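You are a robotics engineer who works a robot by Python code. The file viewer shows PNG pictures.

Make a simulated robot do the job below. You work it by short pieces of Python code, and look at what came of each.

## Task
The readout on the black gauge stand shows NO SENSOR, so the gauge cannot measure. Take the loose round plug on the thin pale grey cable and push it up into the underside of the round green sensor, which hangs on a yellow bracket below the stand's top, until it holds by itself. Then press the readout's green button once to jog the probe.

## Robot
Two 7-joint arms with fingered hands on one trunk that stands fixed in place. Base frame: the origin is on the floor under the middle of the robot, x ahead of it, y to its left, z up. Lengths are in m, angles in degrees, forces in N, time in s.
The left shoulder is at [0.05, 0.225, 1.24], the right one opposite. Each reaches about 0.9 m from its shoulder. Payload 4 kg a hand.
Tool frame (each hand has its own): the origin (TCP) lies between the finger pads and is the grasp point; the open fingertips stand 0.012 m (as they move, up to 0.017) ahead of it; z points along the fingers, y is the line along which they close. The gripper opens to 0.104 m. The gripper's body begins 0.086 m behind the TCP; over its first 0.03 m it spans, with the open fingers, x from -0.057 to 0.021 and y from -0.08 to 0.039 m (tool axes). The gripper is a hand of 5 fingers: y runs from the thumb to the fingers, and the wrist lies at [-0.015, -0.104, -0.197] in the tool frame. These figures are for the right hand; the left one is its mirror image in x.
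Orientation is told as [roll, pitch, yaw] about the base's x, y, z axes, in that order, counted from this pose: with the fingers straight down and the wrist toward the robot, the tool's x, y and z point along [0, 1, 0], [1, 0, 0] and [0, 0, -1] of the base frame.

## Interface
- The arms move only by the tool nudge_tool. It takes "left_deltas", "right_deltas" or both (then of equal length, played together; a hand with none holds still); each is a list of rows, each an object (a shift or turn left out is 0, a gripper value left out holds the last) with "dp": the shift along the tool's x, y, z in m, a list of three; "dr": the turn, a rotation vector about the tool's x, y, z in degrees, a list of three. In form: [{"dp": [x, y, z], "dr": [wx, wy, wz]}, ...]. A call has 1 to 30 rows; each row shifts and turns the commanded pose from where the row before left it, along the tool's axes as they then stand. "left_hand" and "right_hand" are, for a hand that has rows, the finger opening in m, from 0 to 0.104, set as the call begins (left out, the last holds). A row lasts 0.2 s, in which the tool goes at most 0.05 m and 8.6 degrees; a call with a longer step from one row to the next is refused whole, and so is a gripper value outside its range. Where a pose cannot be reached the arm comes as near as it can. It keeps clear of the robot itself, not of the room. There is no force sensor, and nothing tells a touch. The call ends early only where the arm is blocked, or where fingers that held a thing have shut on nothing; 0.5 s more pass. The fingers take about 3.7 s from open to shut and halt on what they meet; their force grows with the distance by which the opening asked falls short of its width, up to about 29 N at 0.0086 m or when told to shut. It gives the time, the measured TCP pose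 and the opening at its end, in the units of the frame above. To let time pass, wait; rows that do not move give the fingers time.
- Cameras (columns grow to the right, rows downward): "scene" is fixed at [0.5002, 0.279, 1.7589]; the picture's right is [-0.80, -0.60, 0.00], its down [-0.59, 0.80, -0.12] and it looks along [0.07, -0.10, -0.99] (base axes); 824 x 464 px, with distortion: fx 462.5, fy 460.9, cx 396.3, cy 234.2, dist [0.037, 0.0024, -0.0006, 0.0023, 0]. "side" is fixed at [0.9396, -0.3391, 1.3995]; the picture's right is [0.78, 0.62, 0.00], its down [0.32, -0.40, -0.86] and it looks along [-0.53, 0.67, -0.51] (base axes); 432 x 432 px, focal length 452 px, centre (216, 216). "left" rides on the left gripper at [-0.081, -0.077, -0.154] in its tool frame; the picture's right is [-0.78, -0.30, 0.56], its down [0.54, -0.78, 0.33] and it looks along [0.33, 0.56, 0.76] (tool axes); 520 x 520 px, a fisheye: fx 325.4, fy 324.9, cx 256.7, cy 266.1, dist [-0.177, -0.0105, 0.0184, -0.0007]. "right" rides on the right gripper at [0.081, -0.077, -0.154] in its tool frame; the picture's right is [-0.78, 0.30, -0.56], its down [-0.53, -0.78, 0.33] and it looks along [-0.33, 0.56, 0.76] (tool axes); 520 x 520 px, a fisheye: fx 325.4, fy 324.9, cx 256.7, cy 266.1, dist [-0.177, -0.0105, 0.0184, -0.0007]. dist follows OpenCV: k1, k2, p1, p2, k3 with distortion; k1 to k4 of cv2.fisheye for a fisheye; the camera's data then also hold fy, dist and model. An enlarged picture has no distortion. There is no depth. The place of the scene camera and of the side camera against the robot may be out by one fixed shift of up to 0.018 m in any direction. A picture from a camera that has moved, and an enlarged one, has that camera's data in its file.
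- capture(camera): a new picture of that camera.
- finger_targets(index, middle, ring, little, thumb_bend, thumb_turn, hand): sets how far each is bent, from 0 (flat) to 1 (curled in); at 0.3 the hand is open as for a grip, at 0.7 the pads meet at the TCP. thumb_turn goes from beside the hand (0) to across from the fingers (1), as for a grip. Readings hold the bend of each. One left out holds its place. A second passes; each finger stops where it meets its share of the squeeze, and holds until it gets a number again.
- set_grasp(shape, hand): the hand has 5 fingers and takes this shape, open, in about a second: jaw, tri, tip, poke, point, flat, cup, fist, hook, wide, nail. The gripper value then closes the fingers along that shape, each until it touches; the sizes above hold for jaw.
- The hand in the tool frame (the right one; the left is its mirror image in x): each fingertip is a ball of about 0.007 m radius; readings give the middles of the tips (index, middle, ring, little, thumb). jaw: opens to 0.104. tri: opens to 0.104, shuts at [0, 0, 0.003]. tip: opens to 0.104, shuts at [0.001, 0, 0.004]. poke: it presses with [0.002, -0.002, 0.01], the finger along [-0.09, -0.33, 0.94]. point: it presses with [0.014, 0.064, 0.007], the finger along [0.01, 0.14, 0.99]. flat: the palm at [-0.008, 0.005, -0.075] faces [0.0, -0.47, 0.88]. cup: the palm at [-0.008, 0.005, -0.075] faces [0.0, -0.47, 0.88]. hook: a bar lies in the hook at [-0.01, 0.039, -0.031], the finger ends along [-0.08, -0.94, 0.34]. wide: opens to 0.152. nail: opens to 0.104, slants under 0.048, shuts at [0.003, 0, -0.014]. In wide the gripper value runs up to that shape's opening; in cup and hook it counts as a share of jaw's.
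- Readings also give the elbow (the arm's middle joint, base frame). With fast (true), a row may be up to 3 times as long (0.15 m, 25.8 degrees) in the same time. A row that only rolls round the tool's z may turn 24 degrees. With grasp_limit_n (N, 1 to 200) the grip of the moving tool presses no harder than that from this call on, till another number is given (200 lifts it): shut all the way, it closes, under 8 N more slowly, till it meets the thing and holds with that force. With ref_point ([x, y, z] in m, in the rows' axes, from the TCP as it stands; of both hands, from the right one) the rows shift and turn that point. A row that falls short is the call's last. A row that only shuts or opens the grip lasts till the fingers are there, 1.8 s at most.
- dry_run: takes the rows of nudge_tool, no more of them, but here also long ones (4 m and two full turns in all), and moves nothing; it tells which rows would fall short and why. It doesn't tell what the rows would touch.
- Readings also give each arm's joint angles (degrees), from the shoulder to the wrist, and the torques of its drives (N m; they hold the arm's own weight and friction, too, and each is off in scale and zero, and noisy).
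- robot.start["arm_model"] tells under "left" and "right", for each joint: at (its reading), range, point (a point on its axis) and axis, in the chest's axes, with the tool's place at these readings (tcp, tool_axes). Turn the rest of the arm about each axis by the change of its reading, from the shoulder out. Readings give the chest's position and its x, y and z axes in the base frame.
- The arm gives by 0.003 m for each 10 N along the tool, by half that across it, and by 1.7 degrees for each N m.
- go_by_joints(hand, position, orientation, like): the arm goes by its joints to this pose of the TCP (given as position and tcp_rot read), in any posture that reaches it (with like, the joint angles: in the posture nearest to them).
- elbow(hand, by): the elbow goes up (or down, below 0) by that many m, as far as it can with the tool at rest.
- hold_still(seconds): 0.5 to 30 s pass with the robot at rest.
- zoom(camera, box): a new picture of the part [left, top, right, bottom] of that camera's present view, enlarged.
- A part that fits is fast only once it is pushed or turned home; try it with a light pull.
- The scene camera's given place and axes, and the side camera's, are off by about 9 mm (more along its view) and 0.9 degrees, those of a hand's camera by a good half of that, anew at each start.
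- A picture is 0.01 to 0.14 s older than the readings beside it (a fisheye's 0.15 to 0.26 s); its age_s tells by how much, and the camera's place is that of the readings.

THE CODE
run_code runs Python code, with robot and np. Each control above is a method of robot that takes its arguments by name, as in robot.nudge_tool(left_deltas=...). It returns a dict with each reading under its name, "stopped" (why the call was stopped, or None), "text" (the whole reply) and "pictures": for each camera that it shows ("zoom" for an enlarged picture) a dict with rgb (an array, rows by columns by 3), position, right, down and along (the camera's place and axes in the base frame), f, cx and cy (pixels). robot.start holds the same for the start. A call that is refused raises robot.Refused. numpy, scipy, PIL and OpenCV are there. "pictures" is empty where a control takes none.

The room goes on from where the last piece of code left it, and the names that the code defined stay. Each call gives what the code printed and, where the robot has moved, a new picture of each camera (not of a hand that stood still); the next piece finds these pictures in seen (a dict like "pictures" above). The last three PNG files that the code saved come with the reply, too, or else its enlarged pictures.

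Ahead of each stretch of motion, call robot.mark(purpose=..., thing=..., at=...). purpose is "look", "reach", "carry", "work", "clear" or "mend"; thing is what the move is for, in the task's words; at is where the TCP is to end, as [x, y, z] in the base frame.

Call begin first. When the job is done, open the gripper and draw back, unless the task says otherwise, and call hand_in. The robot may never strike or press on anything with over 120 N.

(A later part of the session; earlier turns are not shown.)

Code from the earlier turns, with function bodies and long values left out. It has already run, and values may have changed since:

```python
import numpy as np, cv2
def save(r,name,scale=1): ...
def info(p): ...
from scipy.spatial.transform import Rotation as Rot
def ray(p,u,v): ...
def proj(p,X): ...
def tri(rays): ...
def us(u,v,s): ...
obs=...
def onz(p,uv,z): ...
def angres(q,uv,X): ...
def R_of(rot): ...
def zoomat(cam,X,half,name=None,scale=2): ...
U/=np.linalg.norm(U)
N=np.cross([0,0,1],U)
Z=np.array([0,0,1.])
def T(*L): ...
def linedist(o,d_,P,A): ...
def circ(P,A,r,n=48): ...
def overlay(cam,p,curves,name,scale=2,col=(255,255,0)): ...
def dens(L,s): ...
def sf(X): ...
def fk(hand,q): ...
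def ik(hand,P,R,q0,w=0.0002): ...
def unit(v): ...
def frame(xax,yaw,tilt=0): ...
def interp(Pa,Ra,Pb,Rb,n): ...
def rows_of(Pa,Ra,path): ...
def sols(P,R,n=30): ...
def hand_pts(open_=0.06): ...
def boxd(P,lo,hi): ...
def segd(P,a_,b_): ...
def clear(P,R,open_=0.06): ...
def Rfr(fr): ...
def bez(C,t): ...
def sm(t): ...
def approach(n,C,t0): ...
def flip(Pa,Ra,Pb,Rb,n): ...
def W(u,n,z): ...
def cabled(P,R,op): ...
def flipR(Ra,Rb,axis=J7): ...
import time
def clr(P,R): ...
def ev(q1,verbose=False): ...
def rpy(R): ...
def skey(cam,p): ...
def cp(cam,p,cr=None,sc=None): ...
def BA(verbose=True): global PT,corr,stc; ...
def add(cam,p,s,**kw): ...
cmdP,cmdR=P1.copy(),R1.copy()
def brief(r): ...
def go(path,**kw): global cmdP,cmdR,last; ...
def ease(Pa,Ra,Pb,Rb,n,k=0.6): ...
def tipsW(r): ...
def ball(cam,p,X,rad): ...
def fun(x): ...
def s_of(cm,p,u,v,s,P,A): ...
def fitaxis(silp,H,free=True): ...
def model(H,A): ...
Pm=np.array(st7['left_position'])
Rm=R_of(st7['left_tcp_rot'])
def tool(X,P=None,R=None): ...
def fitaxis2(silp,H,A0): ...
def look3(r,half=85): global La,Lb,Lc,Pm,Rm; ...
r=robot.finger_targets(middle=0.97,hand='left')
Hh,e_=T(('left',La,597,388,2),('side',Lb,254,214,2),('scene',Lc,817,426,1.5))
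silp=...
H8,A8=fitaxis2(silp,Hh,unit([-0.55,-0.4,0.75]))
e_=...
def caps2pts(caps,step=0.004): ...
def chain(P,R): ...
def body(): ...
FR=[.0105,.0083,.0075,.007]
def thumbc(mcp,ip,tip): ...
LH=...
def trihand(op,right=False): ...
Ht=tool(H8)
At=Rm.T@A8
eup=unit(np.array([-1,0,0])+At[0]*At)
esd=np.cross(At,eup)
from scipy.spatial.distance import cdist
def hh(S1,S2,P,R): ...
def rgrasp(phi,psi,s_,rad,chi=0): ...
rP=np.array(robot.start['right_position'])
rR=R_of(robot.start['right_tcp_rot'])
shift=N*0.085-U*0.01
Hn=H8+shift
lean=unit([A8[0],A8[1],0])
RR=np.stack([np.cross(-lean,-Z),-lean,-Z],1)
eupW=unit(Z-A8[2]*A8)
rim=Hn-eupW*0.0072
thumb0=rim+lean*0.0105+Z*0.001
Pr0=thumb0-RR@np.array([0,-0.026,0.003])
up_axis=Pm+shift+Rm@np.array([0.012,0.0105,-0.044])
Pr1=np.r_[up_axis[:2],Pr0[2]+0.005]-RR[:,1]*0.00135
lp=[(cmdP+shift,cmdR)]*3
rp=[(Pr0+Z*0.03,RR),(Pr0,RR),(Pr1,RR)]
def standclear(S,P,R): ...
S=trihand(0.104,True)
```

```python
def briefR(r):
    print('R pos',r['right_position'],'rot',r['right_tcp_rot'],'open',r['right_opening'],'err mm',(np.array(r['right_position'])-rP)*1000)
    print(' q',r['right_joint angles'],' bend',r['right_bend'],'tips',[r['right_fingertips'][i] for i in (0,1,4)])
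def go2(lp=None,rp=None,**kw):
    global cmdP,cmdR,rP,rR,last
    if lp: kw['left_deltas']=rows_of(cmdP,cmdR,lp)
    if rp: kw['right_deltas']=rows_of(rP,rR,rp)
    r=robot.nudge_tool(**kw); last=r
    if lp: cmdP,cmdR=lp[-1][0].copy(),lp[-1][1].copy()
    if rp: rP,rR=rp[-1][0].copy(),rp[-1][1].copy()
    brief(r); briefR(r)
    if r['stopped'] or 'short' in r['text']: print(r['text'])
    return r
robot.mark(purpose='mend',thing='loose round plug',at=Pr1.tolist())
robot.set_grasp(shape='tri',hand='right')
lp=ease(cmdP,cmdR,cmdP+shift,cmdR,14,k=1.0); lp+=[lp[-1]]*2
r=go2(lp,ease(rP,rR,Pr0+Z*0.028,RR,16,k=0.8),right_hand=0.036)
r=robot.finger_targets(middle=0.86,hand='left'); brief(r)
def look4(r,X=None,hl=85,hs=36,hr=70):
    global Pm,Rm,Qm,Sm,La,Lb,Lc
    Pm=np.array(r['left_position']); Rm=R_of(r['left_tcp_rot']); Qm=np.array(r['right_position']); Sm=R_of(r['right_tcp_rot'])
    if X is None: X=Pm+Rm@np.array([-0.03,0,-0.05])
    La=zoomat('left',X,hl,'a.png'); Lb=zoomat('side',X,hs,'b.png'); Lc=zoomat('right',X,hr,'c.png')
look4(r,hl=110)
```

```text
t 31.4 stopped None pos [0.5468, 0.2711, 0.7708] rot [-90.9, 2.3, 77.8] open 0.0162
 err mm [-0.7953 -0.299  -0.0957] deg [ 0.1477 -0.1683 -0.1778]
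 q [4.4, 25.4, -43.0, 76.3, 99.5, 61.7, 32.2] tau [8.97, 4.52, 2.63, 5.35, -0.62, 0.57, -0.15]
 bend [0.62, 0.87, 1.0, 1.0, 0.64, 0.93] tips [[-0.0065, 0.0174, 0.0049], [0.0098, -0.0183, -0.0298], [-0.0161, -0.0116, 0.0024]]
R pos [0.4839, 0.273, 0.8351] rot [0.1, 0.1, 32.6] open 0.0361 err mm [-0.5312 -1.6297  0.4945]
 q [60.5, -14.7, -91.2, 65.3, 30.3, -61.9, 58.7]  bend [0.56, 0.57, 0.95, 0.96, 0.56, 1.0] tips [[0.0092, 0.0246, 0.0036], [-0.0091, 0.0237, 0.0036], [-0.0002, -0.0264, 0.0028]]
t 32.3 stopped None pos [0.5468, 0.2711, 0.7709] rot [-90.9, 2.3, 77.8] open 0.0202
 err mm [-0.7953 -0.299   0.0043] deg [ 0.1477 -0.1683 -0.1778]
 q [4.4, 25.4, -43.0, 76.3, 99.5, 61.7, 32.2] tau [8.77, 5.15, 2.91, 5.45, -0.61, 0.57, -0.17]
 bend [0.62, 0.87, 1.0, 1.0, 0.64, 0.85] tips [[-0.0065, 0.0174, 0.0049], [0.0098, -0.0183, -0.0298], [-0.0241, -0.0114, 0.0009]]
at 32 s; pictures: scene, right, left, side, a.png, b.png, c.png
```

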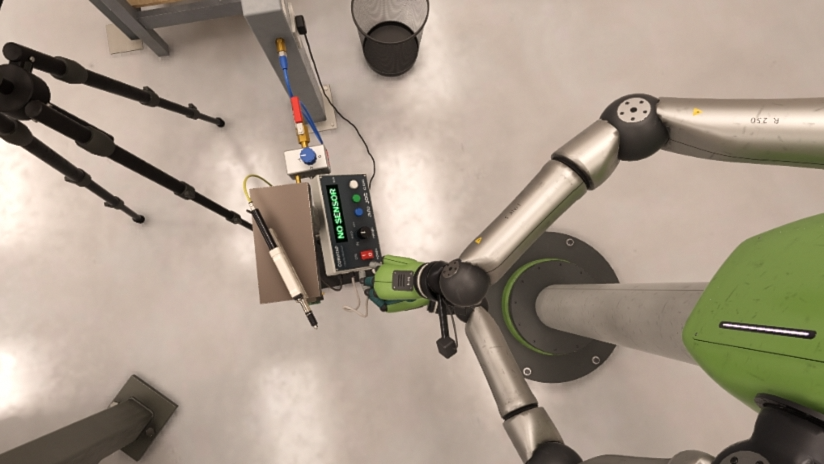

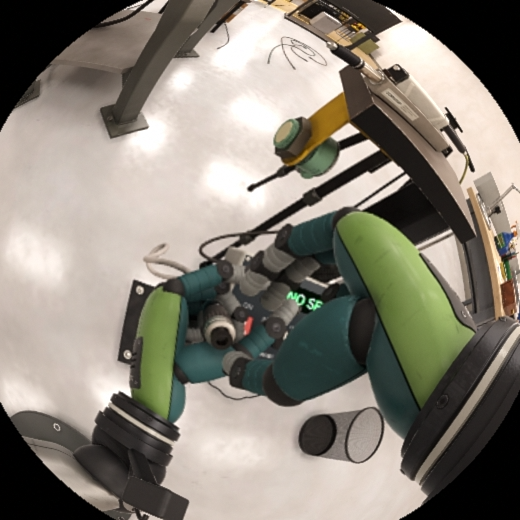

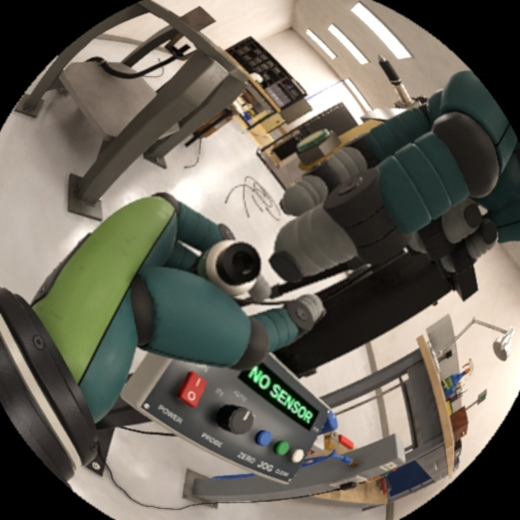

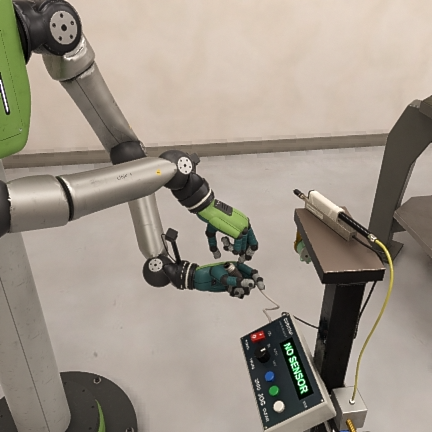

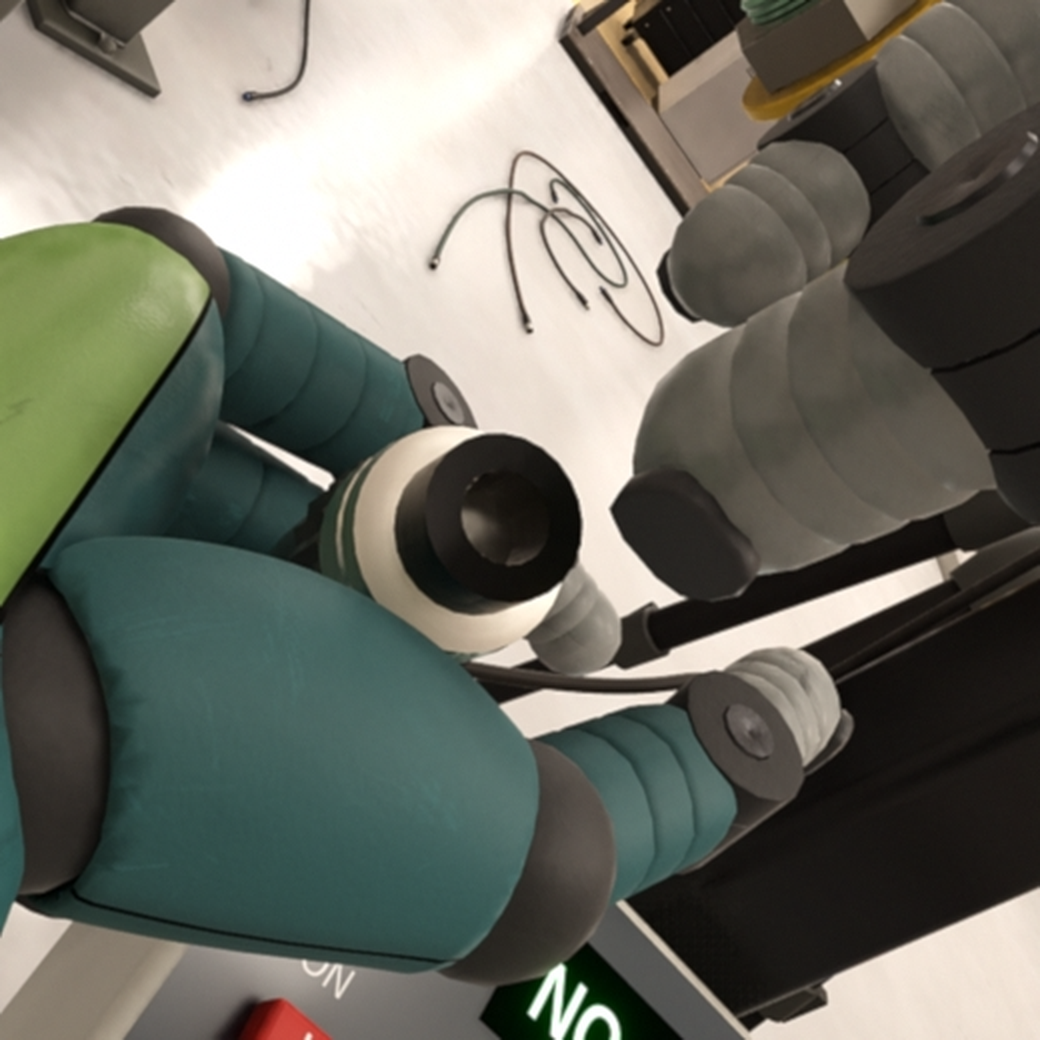

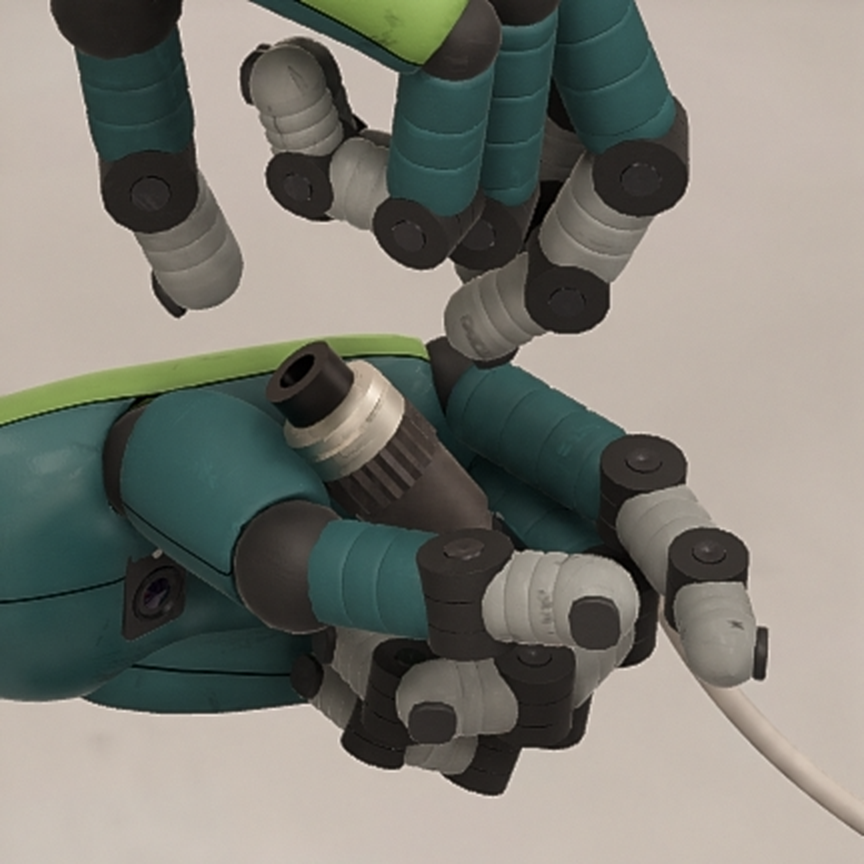

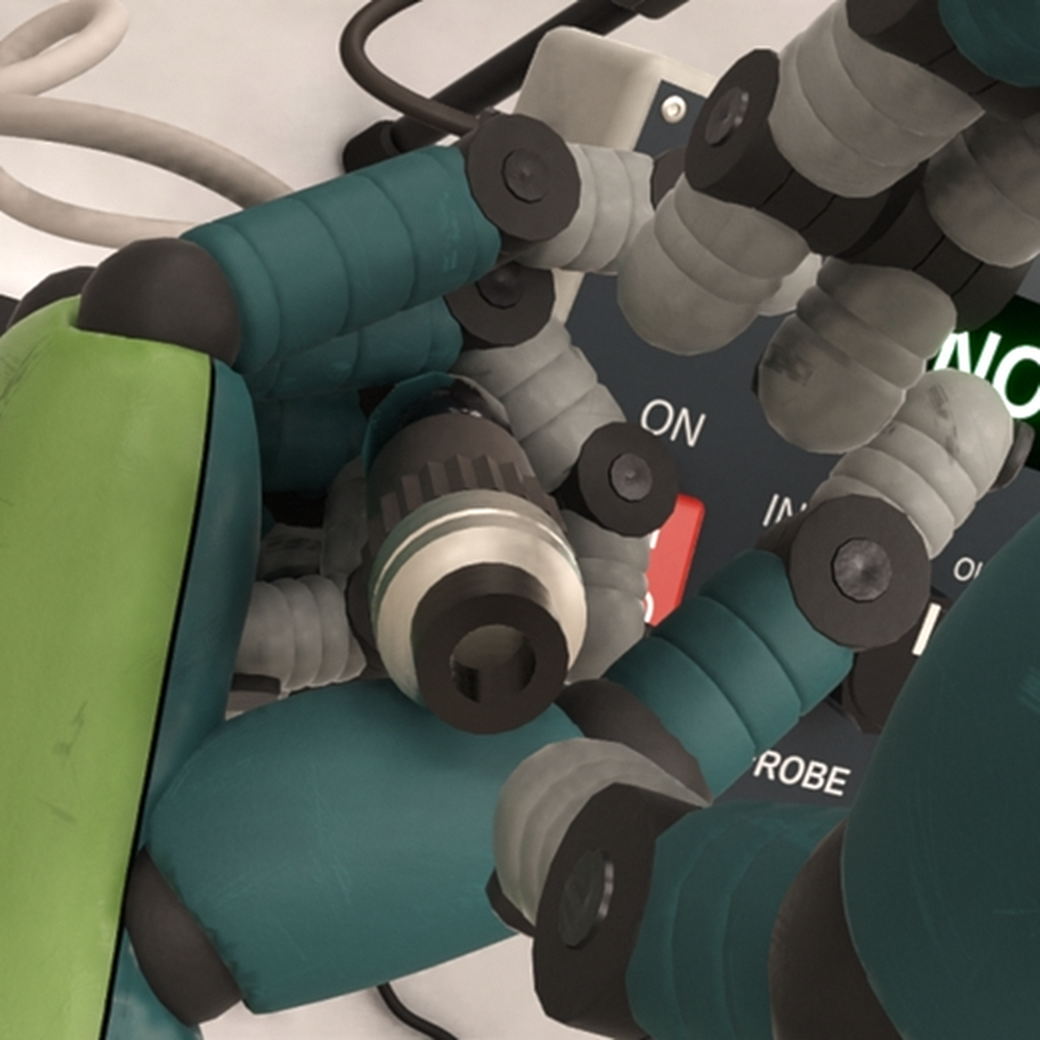

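```python
st9=r; La9,Lb9,Lc9=La,Lb,Lc
add('right',Lc9,2,S1=(673,108),h9=(493,664),ip9=(862,570),pip9=(524,175),dip9=(630,475))
add('left',La9,2,h9=(505,518),ip9=(750,731),pip9=(449,403))
add('side',Lb9,2,h9=(297,372),ip9=(464,549),pip9=(644,458),dip9=(533,656))
q1_=zoomat('left',PT['O']*0.5+PT['green']*0.5,75,'a.png'); q2_=zoomat('right',PT['C1']*0.5+PT['boss']*0.5,65,'b.png'); q3_=zoomat('side',Pm+U*0.05-N*0.03-Z*0.06,40,'c.png')
```

```text
at 32 s; pictures: a.png, b.png, c.png
```

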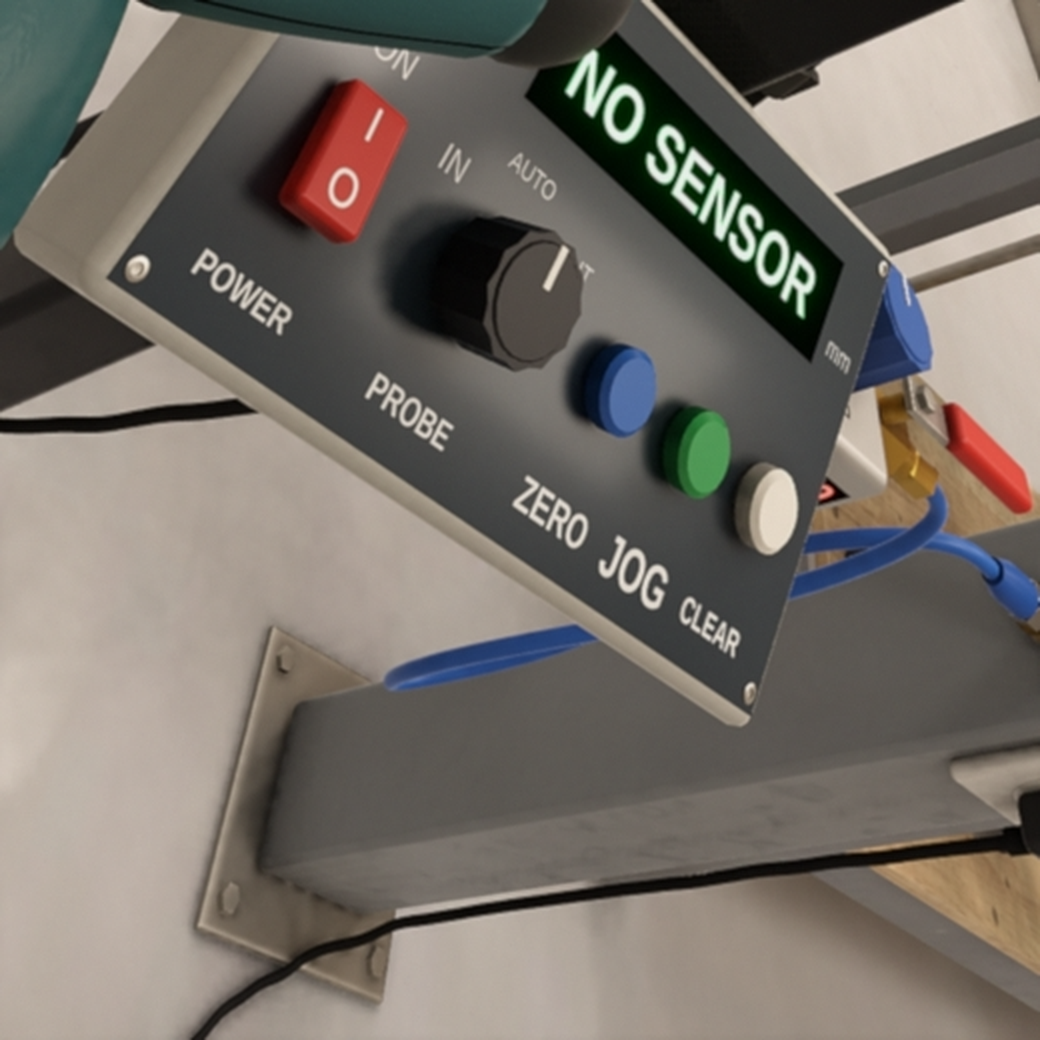

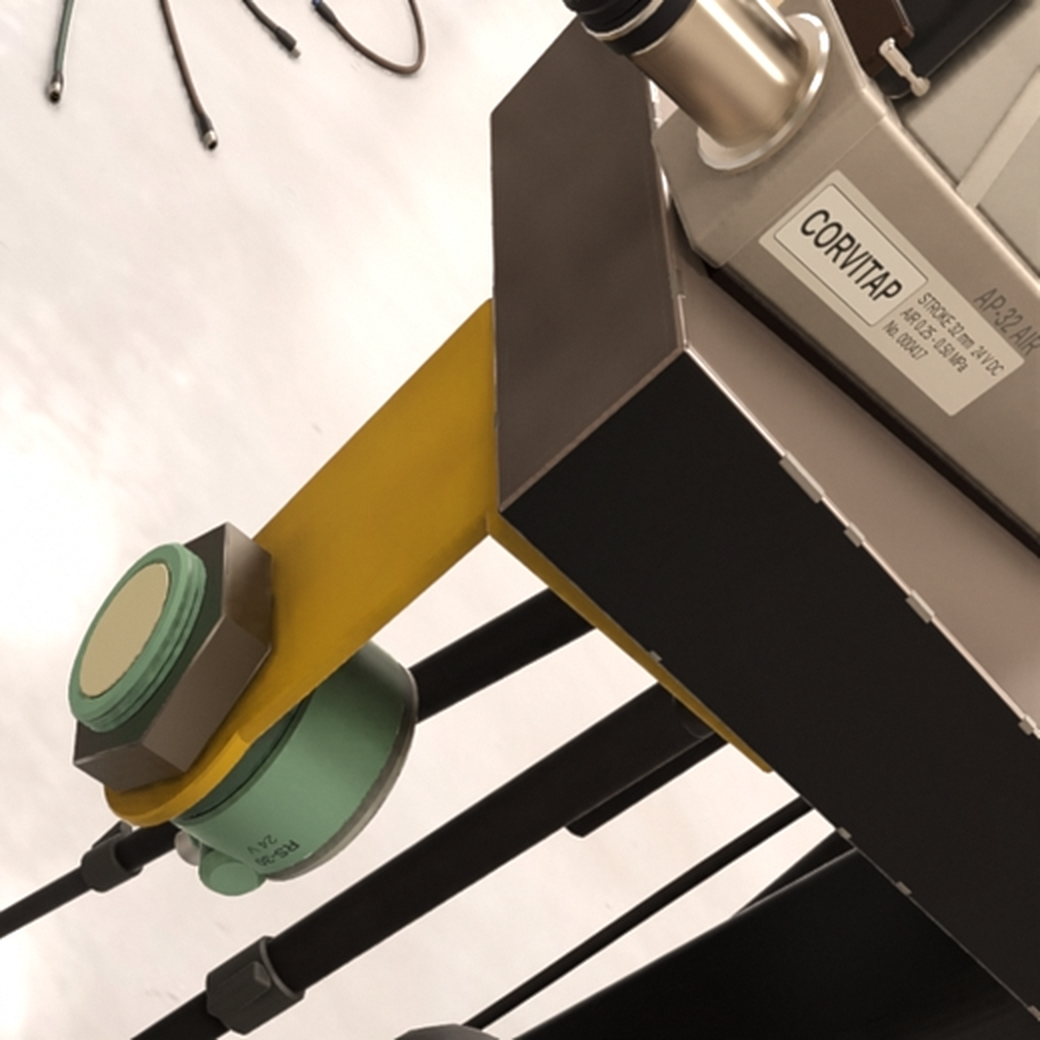

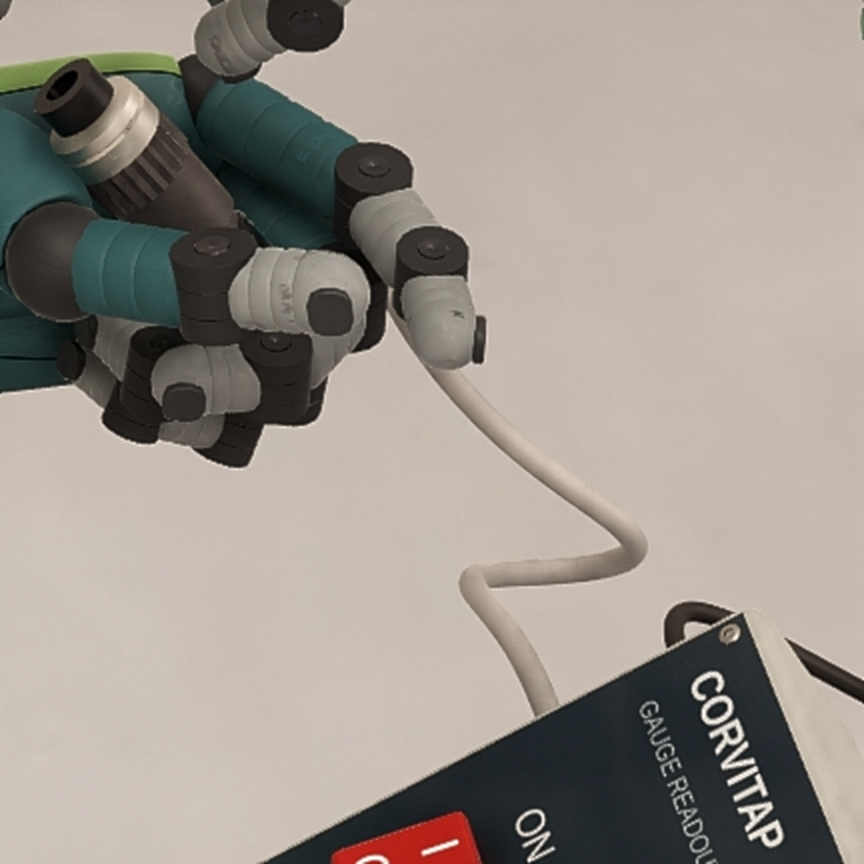

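```python
add('left',q1_,2,S2=(138,268),O=(343,188),S3=(884,269),S4=(751,693),D1=(843,264),D2=(812,360),blue=(629,391),green=(704,454),white=(773,511))
add('right',q2_,2,C1=(686,348),face=(125,630))
t0=time.time(); BA(); print(time.time()-t0)
silp=[('side',Lb9,327,345,2,'n'),('side',Lb9,348,367,2,'n'),('side',Lb9,270,398,2,'n'),('side',Lb9,290,421,2,'n'),('side',Lb9,376,367,2,'c'),('side',Lb9,399,392,2,'c'),('side',Lb9,291,447,2,'c'),('side',Lb9,315,473,2,'c'),
('side',Lb9,441,444,2,'b'),('side',Lb9,478,487,2,'b'),
('right',Lc9,414,615,2,'n'),('right',Lc9,416,655,2,'n'),('right',Lc9,559,620,2,'n'),('right',Lc9,567,650,2,'n'),('right',Lc9,370,585,2,'c'),('right',Lc9,372,620,2,'c'),('right',Lc9,572,560,2,'c'),('right',Lc9,585,605,2,'c'),('right',Lc9,368,490,2,'b'),('right',Lc9,364,440,2,'o')]
H9,A9=fitaxis2(silp,PT['h9'],A8); print(H9,A9,'tool',tool(H9),Rm.T@A9,'tail',tool(H9-A9*0.065))
def tipsR(r): return np.array(r['right_position'])+np.array(r['right_fingertips'])[[0,1,4]]@R_of(r['right_tcp_rot']).T
TR=tipsR(st9)
for cam,p,nm in (('left',La9,'a.png'),('side',Lb9,'b.png'),('right',Lc9,'c.png')):
    overlay(cam,p,model(H9,A9)+[ball(cam,p,X,0.0075) for X in TR],nm)
```

```text
scene [-0.3584  0.2976  0.5089] [0.0158 0.0094 0.0252]
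side [-0.554  -0.0132  0.0295] [-0.004   0.0009  0.0069]
left [ 0.2427 -0.1839 -0.779 ] [-0.0011  0.0054  0.0019]
right [-0.6022  0.3136 -0.3788] [ 0.0015 -0.0027  0.0008]
[0.2962 0.2021 0.9848] [ 0.0987  0.068  -0.1031] [ 0.0006  0.0001 -0.0003]
[0.3693 0.1666 0.6557] [-0.0355  0.1046 -0.1036] [-0.0001  0.0005  0.0011]
[0.3807 0.2334 0.8533] [ 0.1247 -0.0758 -0.0274] [ 0.0007  0.0008 -0.0002]
[0.4238 0.2123 0.6438] [-0.0815 -0.3608  0.2079] [-0.0006 -0.0006 -0.002 ]
[0.4239 0.3321 1.3753] [-0.185   0.0225 -0.0266] [-0.0002 -0.      0.0001]
[0.4347 0.3032 0.8533] [0.0872 0.1065 0.0232] [-0.0003 -0.0005  0.0008]
[0.3746 0.3017 0.9899] [ 0.0028 -0.0199  0.0405] [-0.0003  0.0001  0.0004]
[0.5456 0.053  1.3368] [-0.0499  0.0473 -0.0742] [ 0.0004 -0.0002 -0.0003]
[0.2453 0.0468 0.0105 0.1435 0.1391 0.0025] 94.07127028947617
S1 [0.6097 0.3163 0.7096]
S2 [0.5429 0.2453 0.6533]
O [0.5735 0.2455 0.6786]
C1 [0.578  0.3601 0.9411]
bolt [0.578  0.2624 0.025 ]
C2 [0.7149 0.2155 0.941 ]
S3 [0.7647 0.1711 0.7091]
S4 [0.6983 0.1001 0.653 ]
D1 [0.7462 0.1788 0.7045]
D2 [0.7288 0.1603 0.6902]
zero [0.8115 0.1273 0.6579]
green [0.6769 0.1584 0.6767]
blue [0.6528 0.1811 0.6769]
white [0.7011 0.1358 0.6767]
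pin [0.6194 0.3631 0.8246]
dot [0.6193 0.3527 0.8476]
face [0.5888 0.3895 0.8547]
boss [0.6084 0.3512 0.8377]
h5 [0.6027 0.3467 0.8057]
h9 [0.4758 0.2731 0.8077]
ip9 [0.5225 0.2574 0.8044]
pip9 [0.5224 0.3138 0.7855]
dip9 [0.5265 0.2757 0.768 ]
res ('green', 'left', array([0.2962, 0.2021, 0.9848])) [-0.2595  2.8283 -0.5141]
res ('blue', 'left', array([0.2962, 0.2021, 0.9848])) [-0.3287  2.5094 -0.5524]
res ('ip9', 'side', array([ 0.9396, -0.3391,  1.3995])) [-0.6299 -4.5601  0.6609]
7.704448223114014
[-0.41 -0.32 -0.26 -0.07 -0.08 -0.08 -0.47 -0.43  0.14 -0.2  -0.74 -0.32 -0.03 -0.14 -0.21  0.01 -0.39 -0.6  -0.28  0.3  -0.03 -0.  ]
[0.4758 0.2731 0.8077] [-0.5608 -0.3113  0.7672] tool [-0.0373 -0.0145 -0.0692] [-0.7571 -0.4532 -0.4706] tail [ 0.0119  0.0149 -0.0387]
at 32 s; pictures: a.png, b.png, c.png
```

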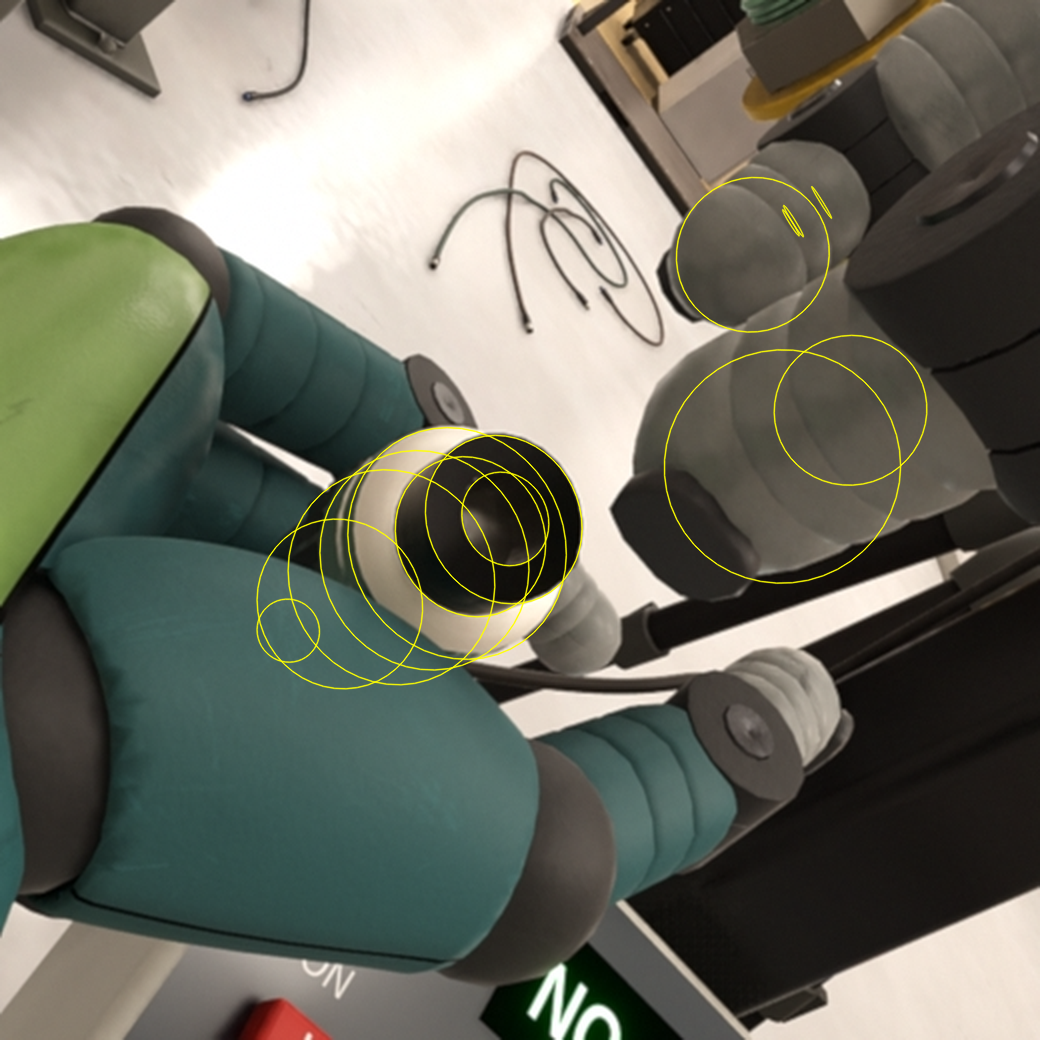

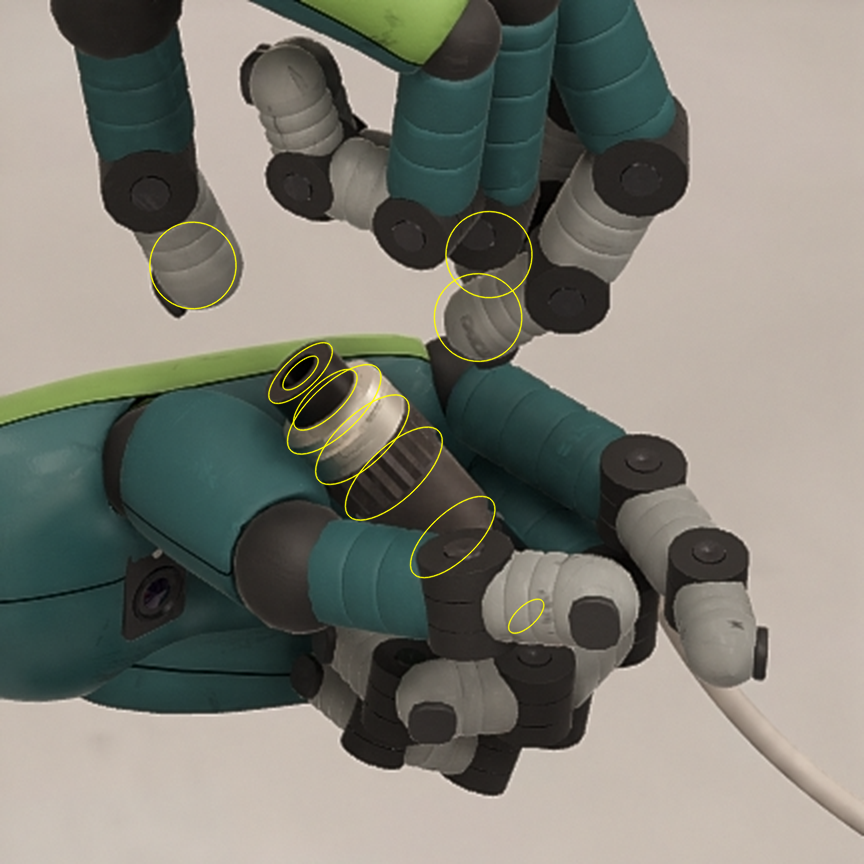

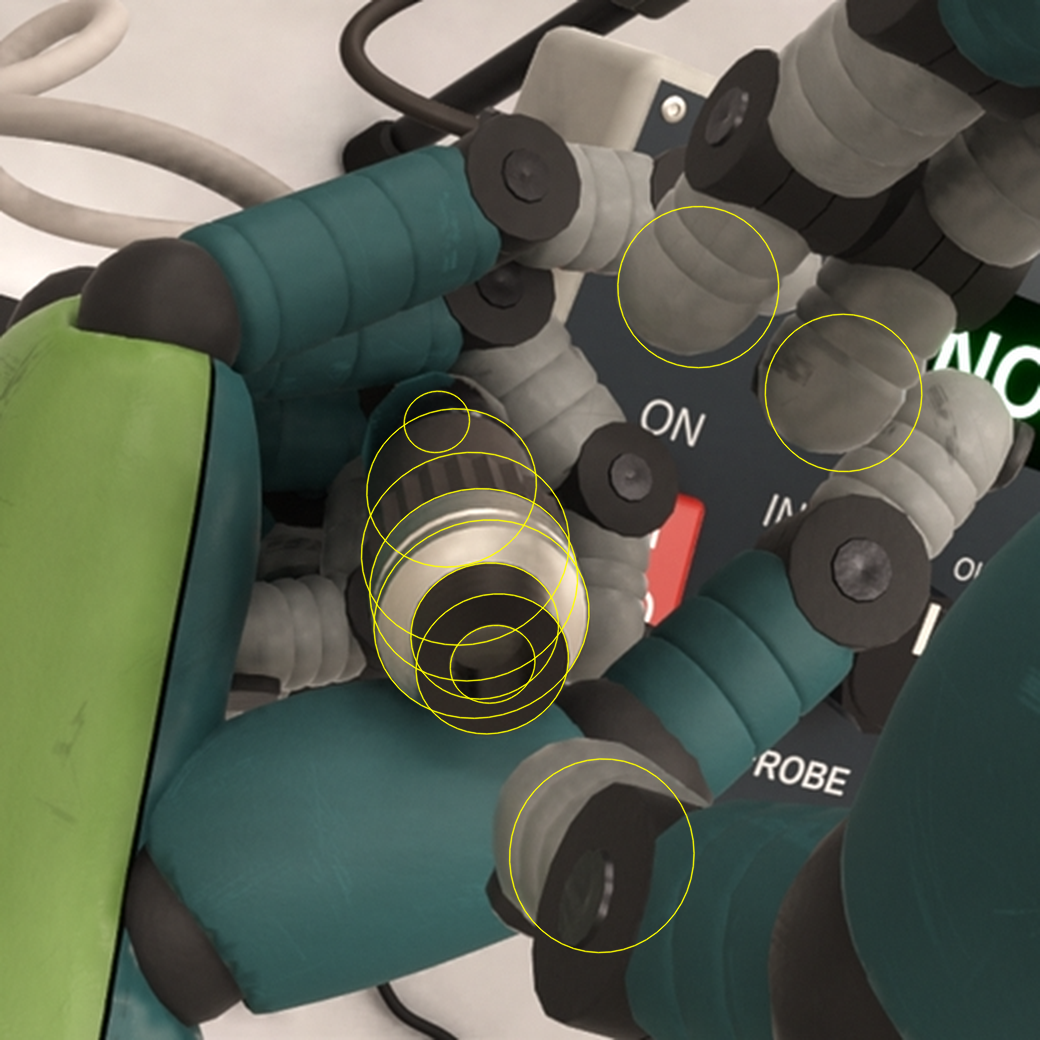

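```python
obs.pop('ip9')
lean=unit([A9[0],A9[1],0]); eupW=unit(Z-A9[2]*A9); rim=H9-eupW*0.0072
thumb_now=TR[2]+rR[:,1]*0.0012-Z*0.0008
off=rP-thumb_now
b0=rim+lean*0.0112+Z*0.002
upax=Pm+Rm@np.array([0.012,0.0115,-0.042])
zend=(H9-A9*0.065)[2]+0.065-0.0145
Pe=np.r_[upax[:2],0]-rR[:,1]*0.001+(rP-Qm)*[1,1,0]-rR[:,1]*0.0012; Pe[2]=zend+off[2]
Ps=b0+off
print(rP,Ps,Pe)
dh=(Pe-Ps)*[1,1,0]; Lh=np.linalg.norm(dh); dh/=Lh; print(Lh,dh,-lean)
path=[(rP+(Ps-rP)*[a_,a_,b_],rR) for a_,b_ in ((0.4,0.15),(0.85,0.42),(1,0.7),(1,0.9),(1,1))]
for d_,h_ in ((0.003,0.0),(0.007,0.003),(0.011,0.006),(0.016,0.007)):
    path.append((Ps+dh*d_+Z*h_,rR))
r=go2(None,path)
look4(r,hl=110)
```

```text
[0.4844 0.2746 0.8346] [0.4822 0.2795 0.8075] [0.5063 0.2903 0.8107]
0.02639954628980562 [0.9131 0.4078 0.    ] [ 0.8744  0.4853 -0.    ]
t 34.6 stopped None pos [0.5472, 0.2713, 0.7708] rot [-90.9, 2.3, 77.7] open 0.0189
 err mm [-0.3953 -0.099  -0.0957] deg [ 0.1476 -0.1685 -0.2778]
 q [4.4, 25.5, -43.0, 76.2, 99.4, 61.6, 32.3] tau [8.25, 5.03, 2.47, 6.42, -0.72, 0.57, -0.17]
 bend [0.62, 0.86, 1.0, 1.0, 0.65, 0.88] tips [[-0.0065, 0.0174, 0.0049], [0.0098, -0.0182, -0.0281], [-0.0217, -0.0119, 0.001]]
R pos [0.4949, 0.286, 0.815] rot [0.1, 0.1, 32.6] open 0.0368 err mm [-1.944  -0.0681  0.5253]
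 q [59.6, -18.1, -92.1, 57.2, 30.9, -57.3, 56.8]  bend [0.56, 0.57, 0.95, 0.96, 0.55, 1.0] tips [[0.0092, 0.0246, 0.0036], [-0.0091, 0.0237, 0.0036], [0.0002, -0.028, 0.0027]]
at 35 s; pictures: scene, right, side, a.png, b.png, c.png
```

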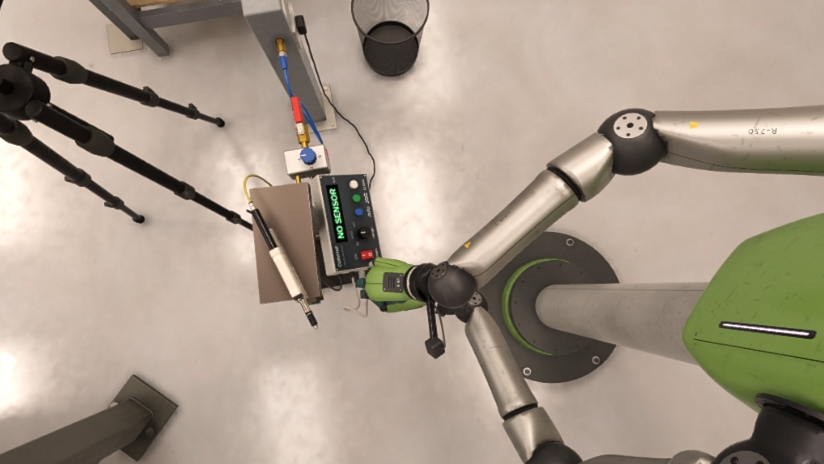

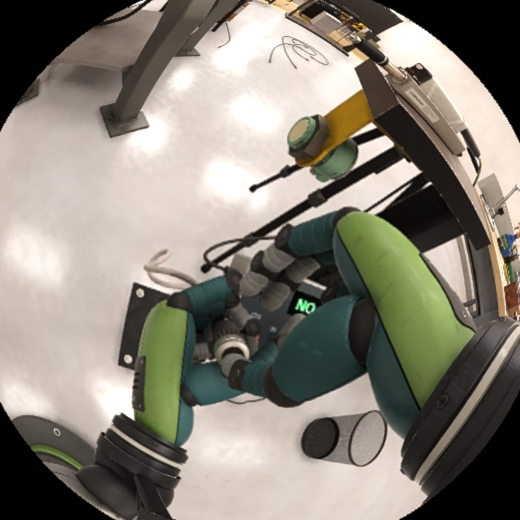

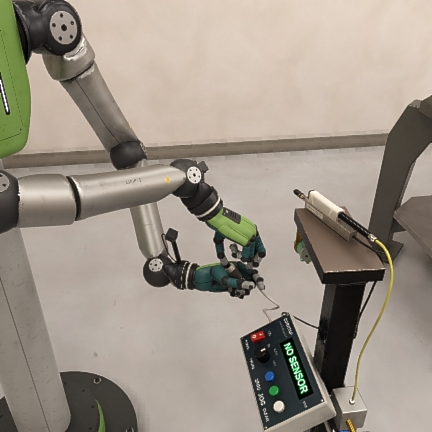

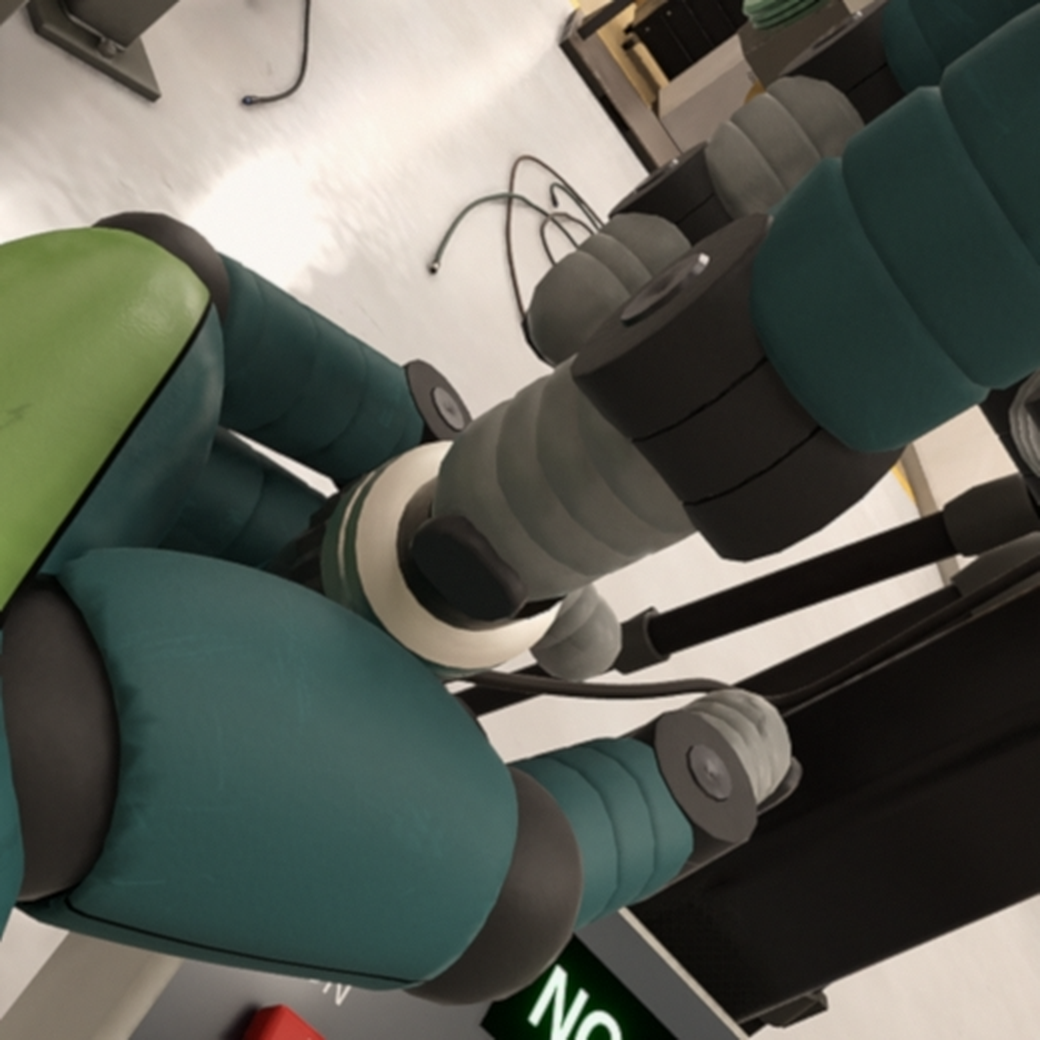

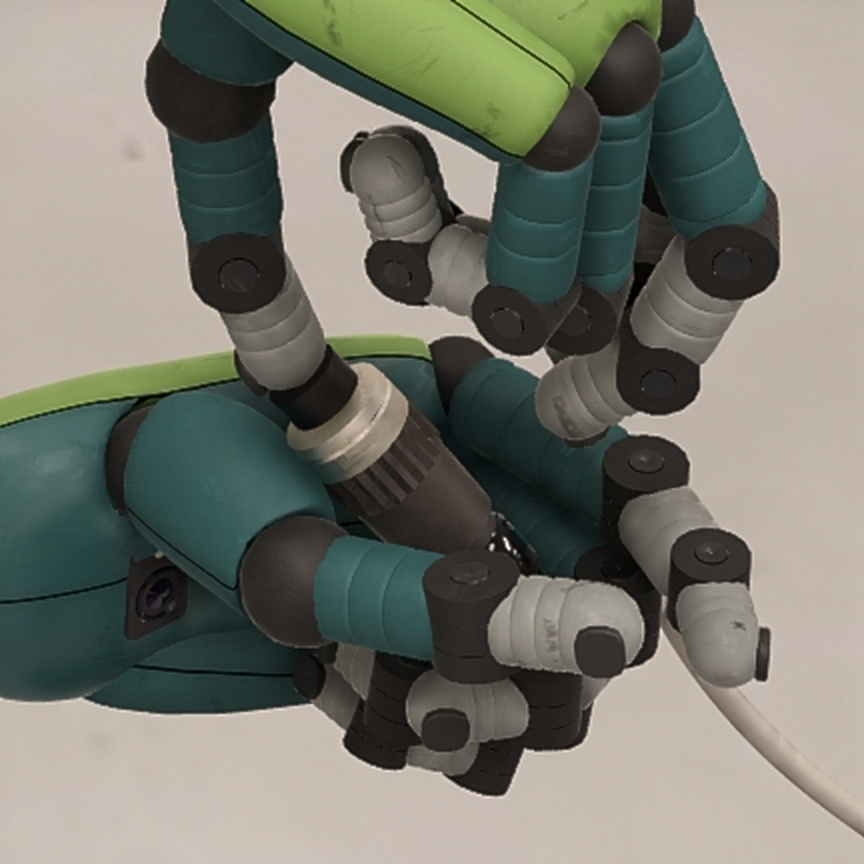

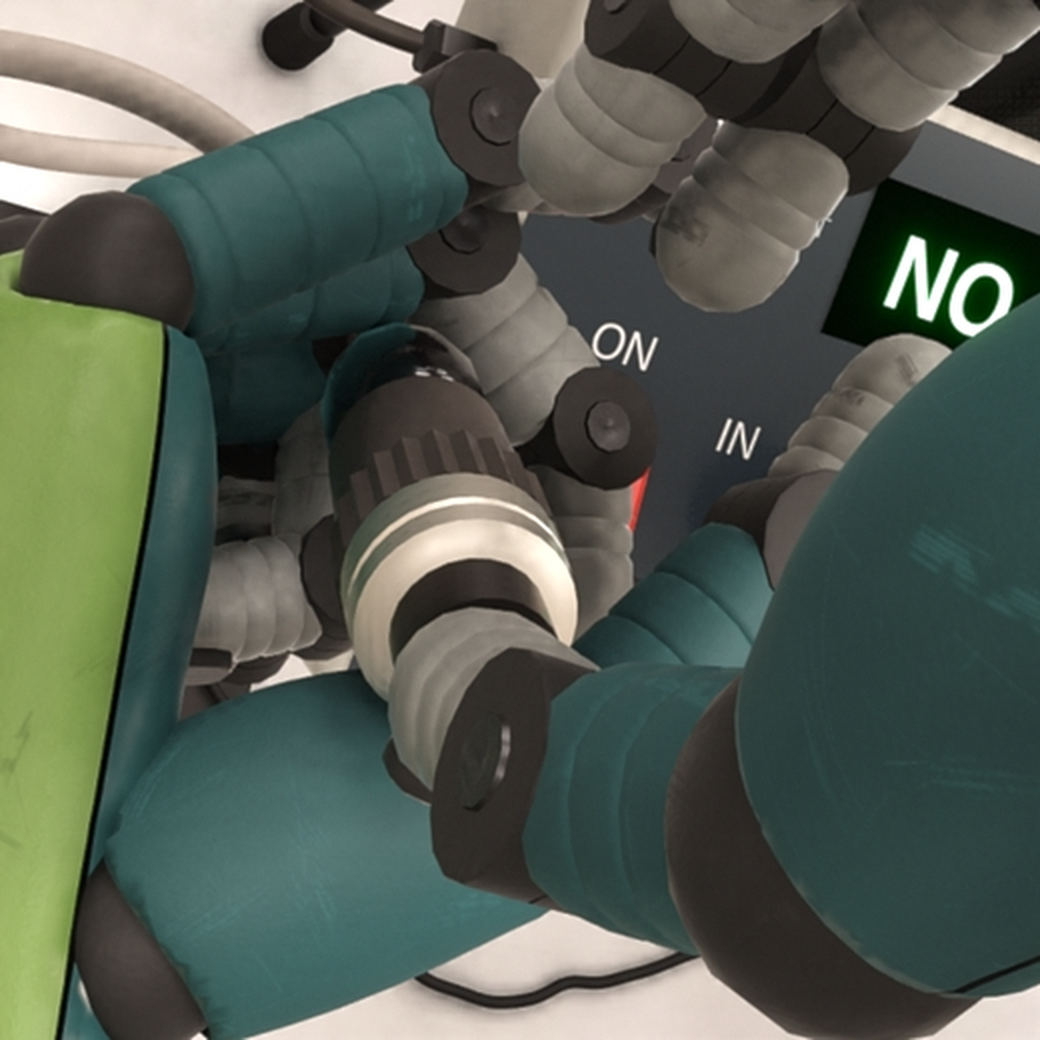

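```python
T0=H9-A9*0.065
bias=rR[:,1]*0.0012-Z*0.0008
ball_act=tipsR(r)[2]+bias
offb=rR@np.array([-0.0002,-0.0264,0.0028])+bias+np.array([-0.0007,-0.0005,0.0003])
ball_free=rP+offb
v0=ball_free-T0; rho=np.linalg.norm(v0); print(ball_act-H9,np.linalg.norm(ball_act-T0),rho,unit(v0))
tgt=unit(Z+lean*0.12)
ax=np.cross(unit(v0),tgt); ang=np.arcsin(np.linalg.norm(ax)); ax=unit(ax); print(np.degrees(ang))
path=[(T0+Rot.from_rotvec(ax*ang*t).apply(unit(v0))*(rho-0.0008*t)-offb,rR) for t in (0.08,0.2,0.34,0.48,0.62,0.76,0.88,0.96,1)]
r=go2(None,path)
look4(r,hl=110)
```

```text
[-0.0036 -0.0014  0.0039] 0.07040427592327102 0.06851964116648863 [-0.5429 -0.3145  0.7787]
32.0193506222829
t 35.9 stopped None pos [0.5488, 0.2719, 0.7717] rot [-91.1, 2.5, 77.7] open 0.0189
 err mm [1.2047 0.501  0.8043] deg [-0.09   -0.3217 -0.2689]
 q [4.5, 25.5, -43.0, 76.1, 99.4, 61.4, 32.6] tau [8.6, 3.77, 1.92, 6.51, -1.13, 0.74, -0.13]
 bend [0.62, 0.87, 1.0, 1.0, 0.65, 0.88] tips [[-0.0065, 0.0174, 0.0049], [0.0087, -0.0168, -0.0319], [-0.0217, -0.0119, 0.001]]
R pos [0.506, 0.2919, 0.8234] rot [0.0, 0.2, 32.4] open 0.0364 err mm [-20.9898 -11.802   -4.9575]
 q [60.5, -19.8, -90.9, 53.6, 32.6, -56.5, 54.4]  bend [0.56, 0.57, 0.95, 0.96, 0.56, 1.0] tips [[0.0092, 0.0246, 0.0036], [-0.0091, 0.0237, 0.0036], [0.0002, -0.028, 0.0027]]
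time: 35.9
left_position: [0.5488, 0.2719, 0.7717]
left_tcp_rot: [-91.1, 2.5, 77.7]
left_opening: 0.0189
left_shape: fingers
left_bend: [0.62, 0.87, 1.0, 1.0, 0.65, 0.88]
left_fingertips: [[-0.0065, 0.0174, 0.0049], [0.0087, -0.0168, -0.0319], [0.0257, -0.0036, -0.0661], [0.0359, -0.0059, -0.0716], [-0.0217, -0.0119, 0.001]]
left_joint angles: [4.5, 25.5, -43.0, 76.1, 99.4, 61.4, 32.6]
left_joint torques: [8.6, 3.77, 1.92, 6.51, -1.13, 0.74, -0.13]
left_elbow: [0.0907, 0.3631, 0.9221]
right_position: [0.506, 0.2919, 0.8234]
right_tcp_rot: [0.0, 0.2, 32.4]
right_opening: 0.0364
right_shape: tri
right_bend: [0.56, 0.57, 0.95, 0.96, 0.56, 1.0]
right_fingertips: [[0.0092, 0.0246, 0.0036], [-0.0091, 0.0237, 0.0036], [-0.0242, -0.0073, -0.0553], [-0.0357, -0.0081, -0.0618], [0.0002, -0.028, 0.0027]]
right_joint angles: [60.5, -19.8, -90.9, 53.6, 32.6, -56.5, 54.4]
right_joint torques: [26.02, -6.31, 3.06, 2.96, -0.88, 0.74, -0.27]
right_elbow: [0.3284, -0.0861, 1.0811]
right hand out of reach, approached as far as the arm can: row 4 (row 4: the arm would meet the robot's body; short by 0.003 m and 0.0 degrees)
right joints allow a turn about the tool's z of: [0.0, -50.0]
chest position: [0.0001, -0.0007, 1.2404]
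chest axes: [[1.0, 0.0, 0.0], [0.0, 1.0, 0.0], [0.0, 0.0, 1.0]]
at 36 s; pictures: scene, right, side, a.png, b.png, c.png
```

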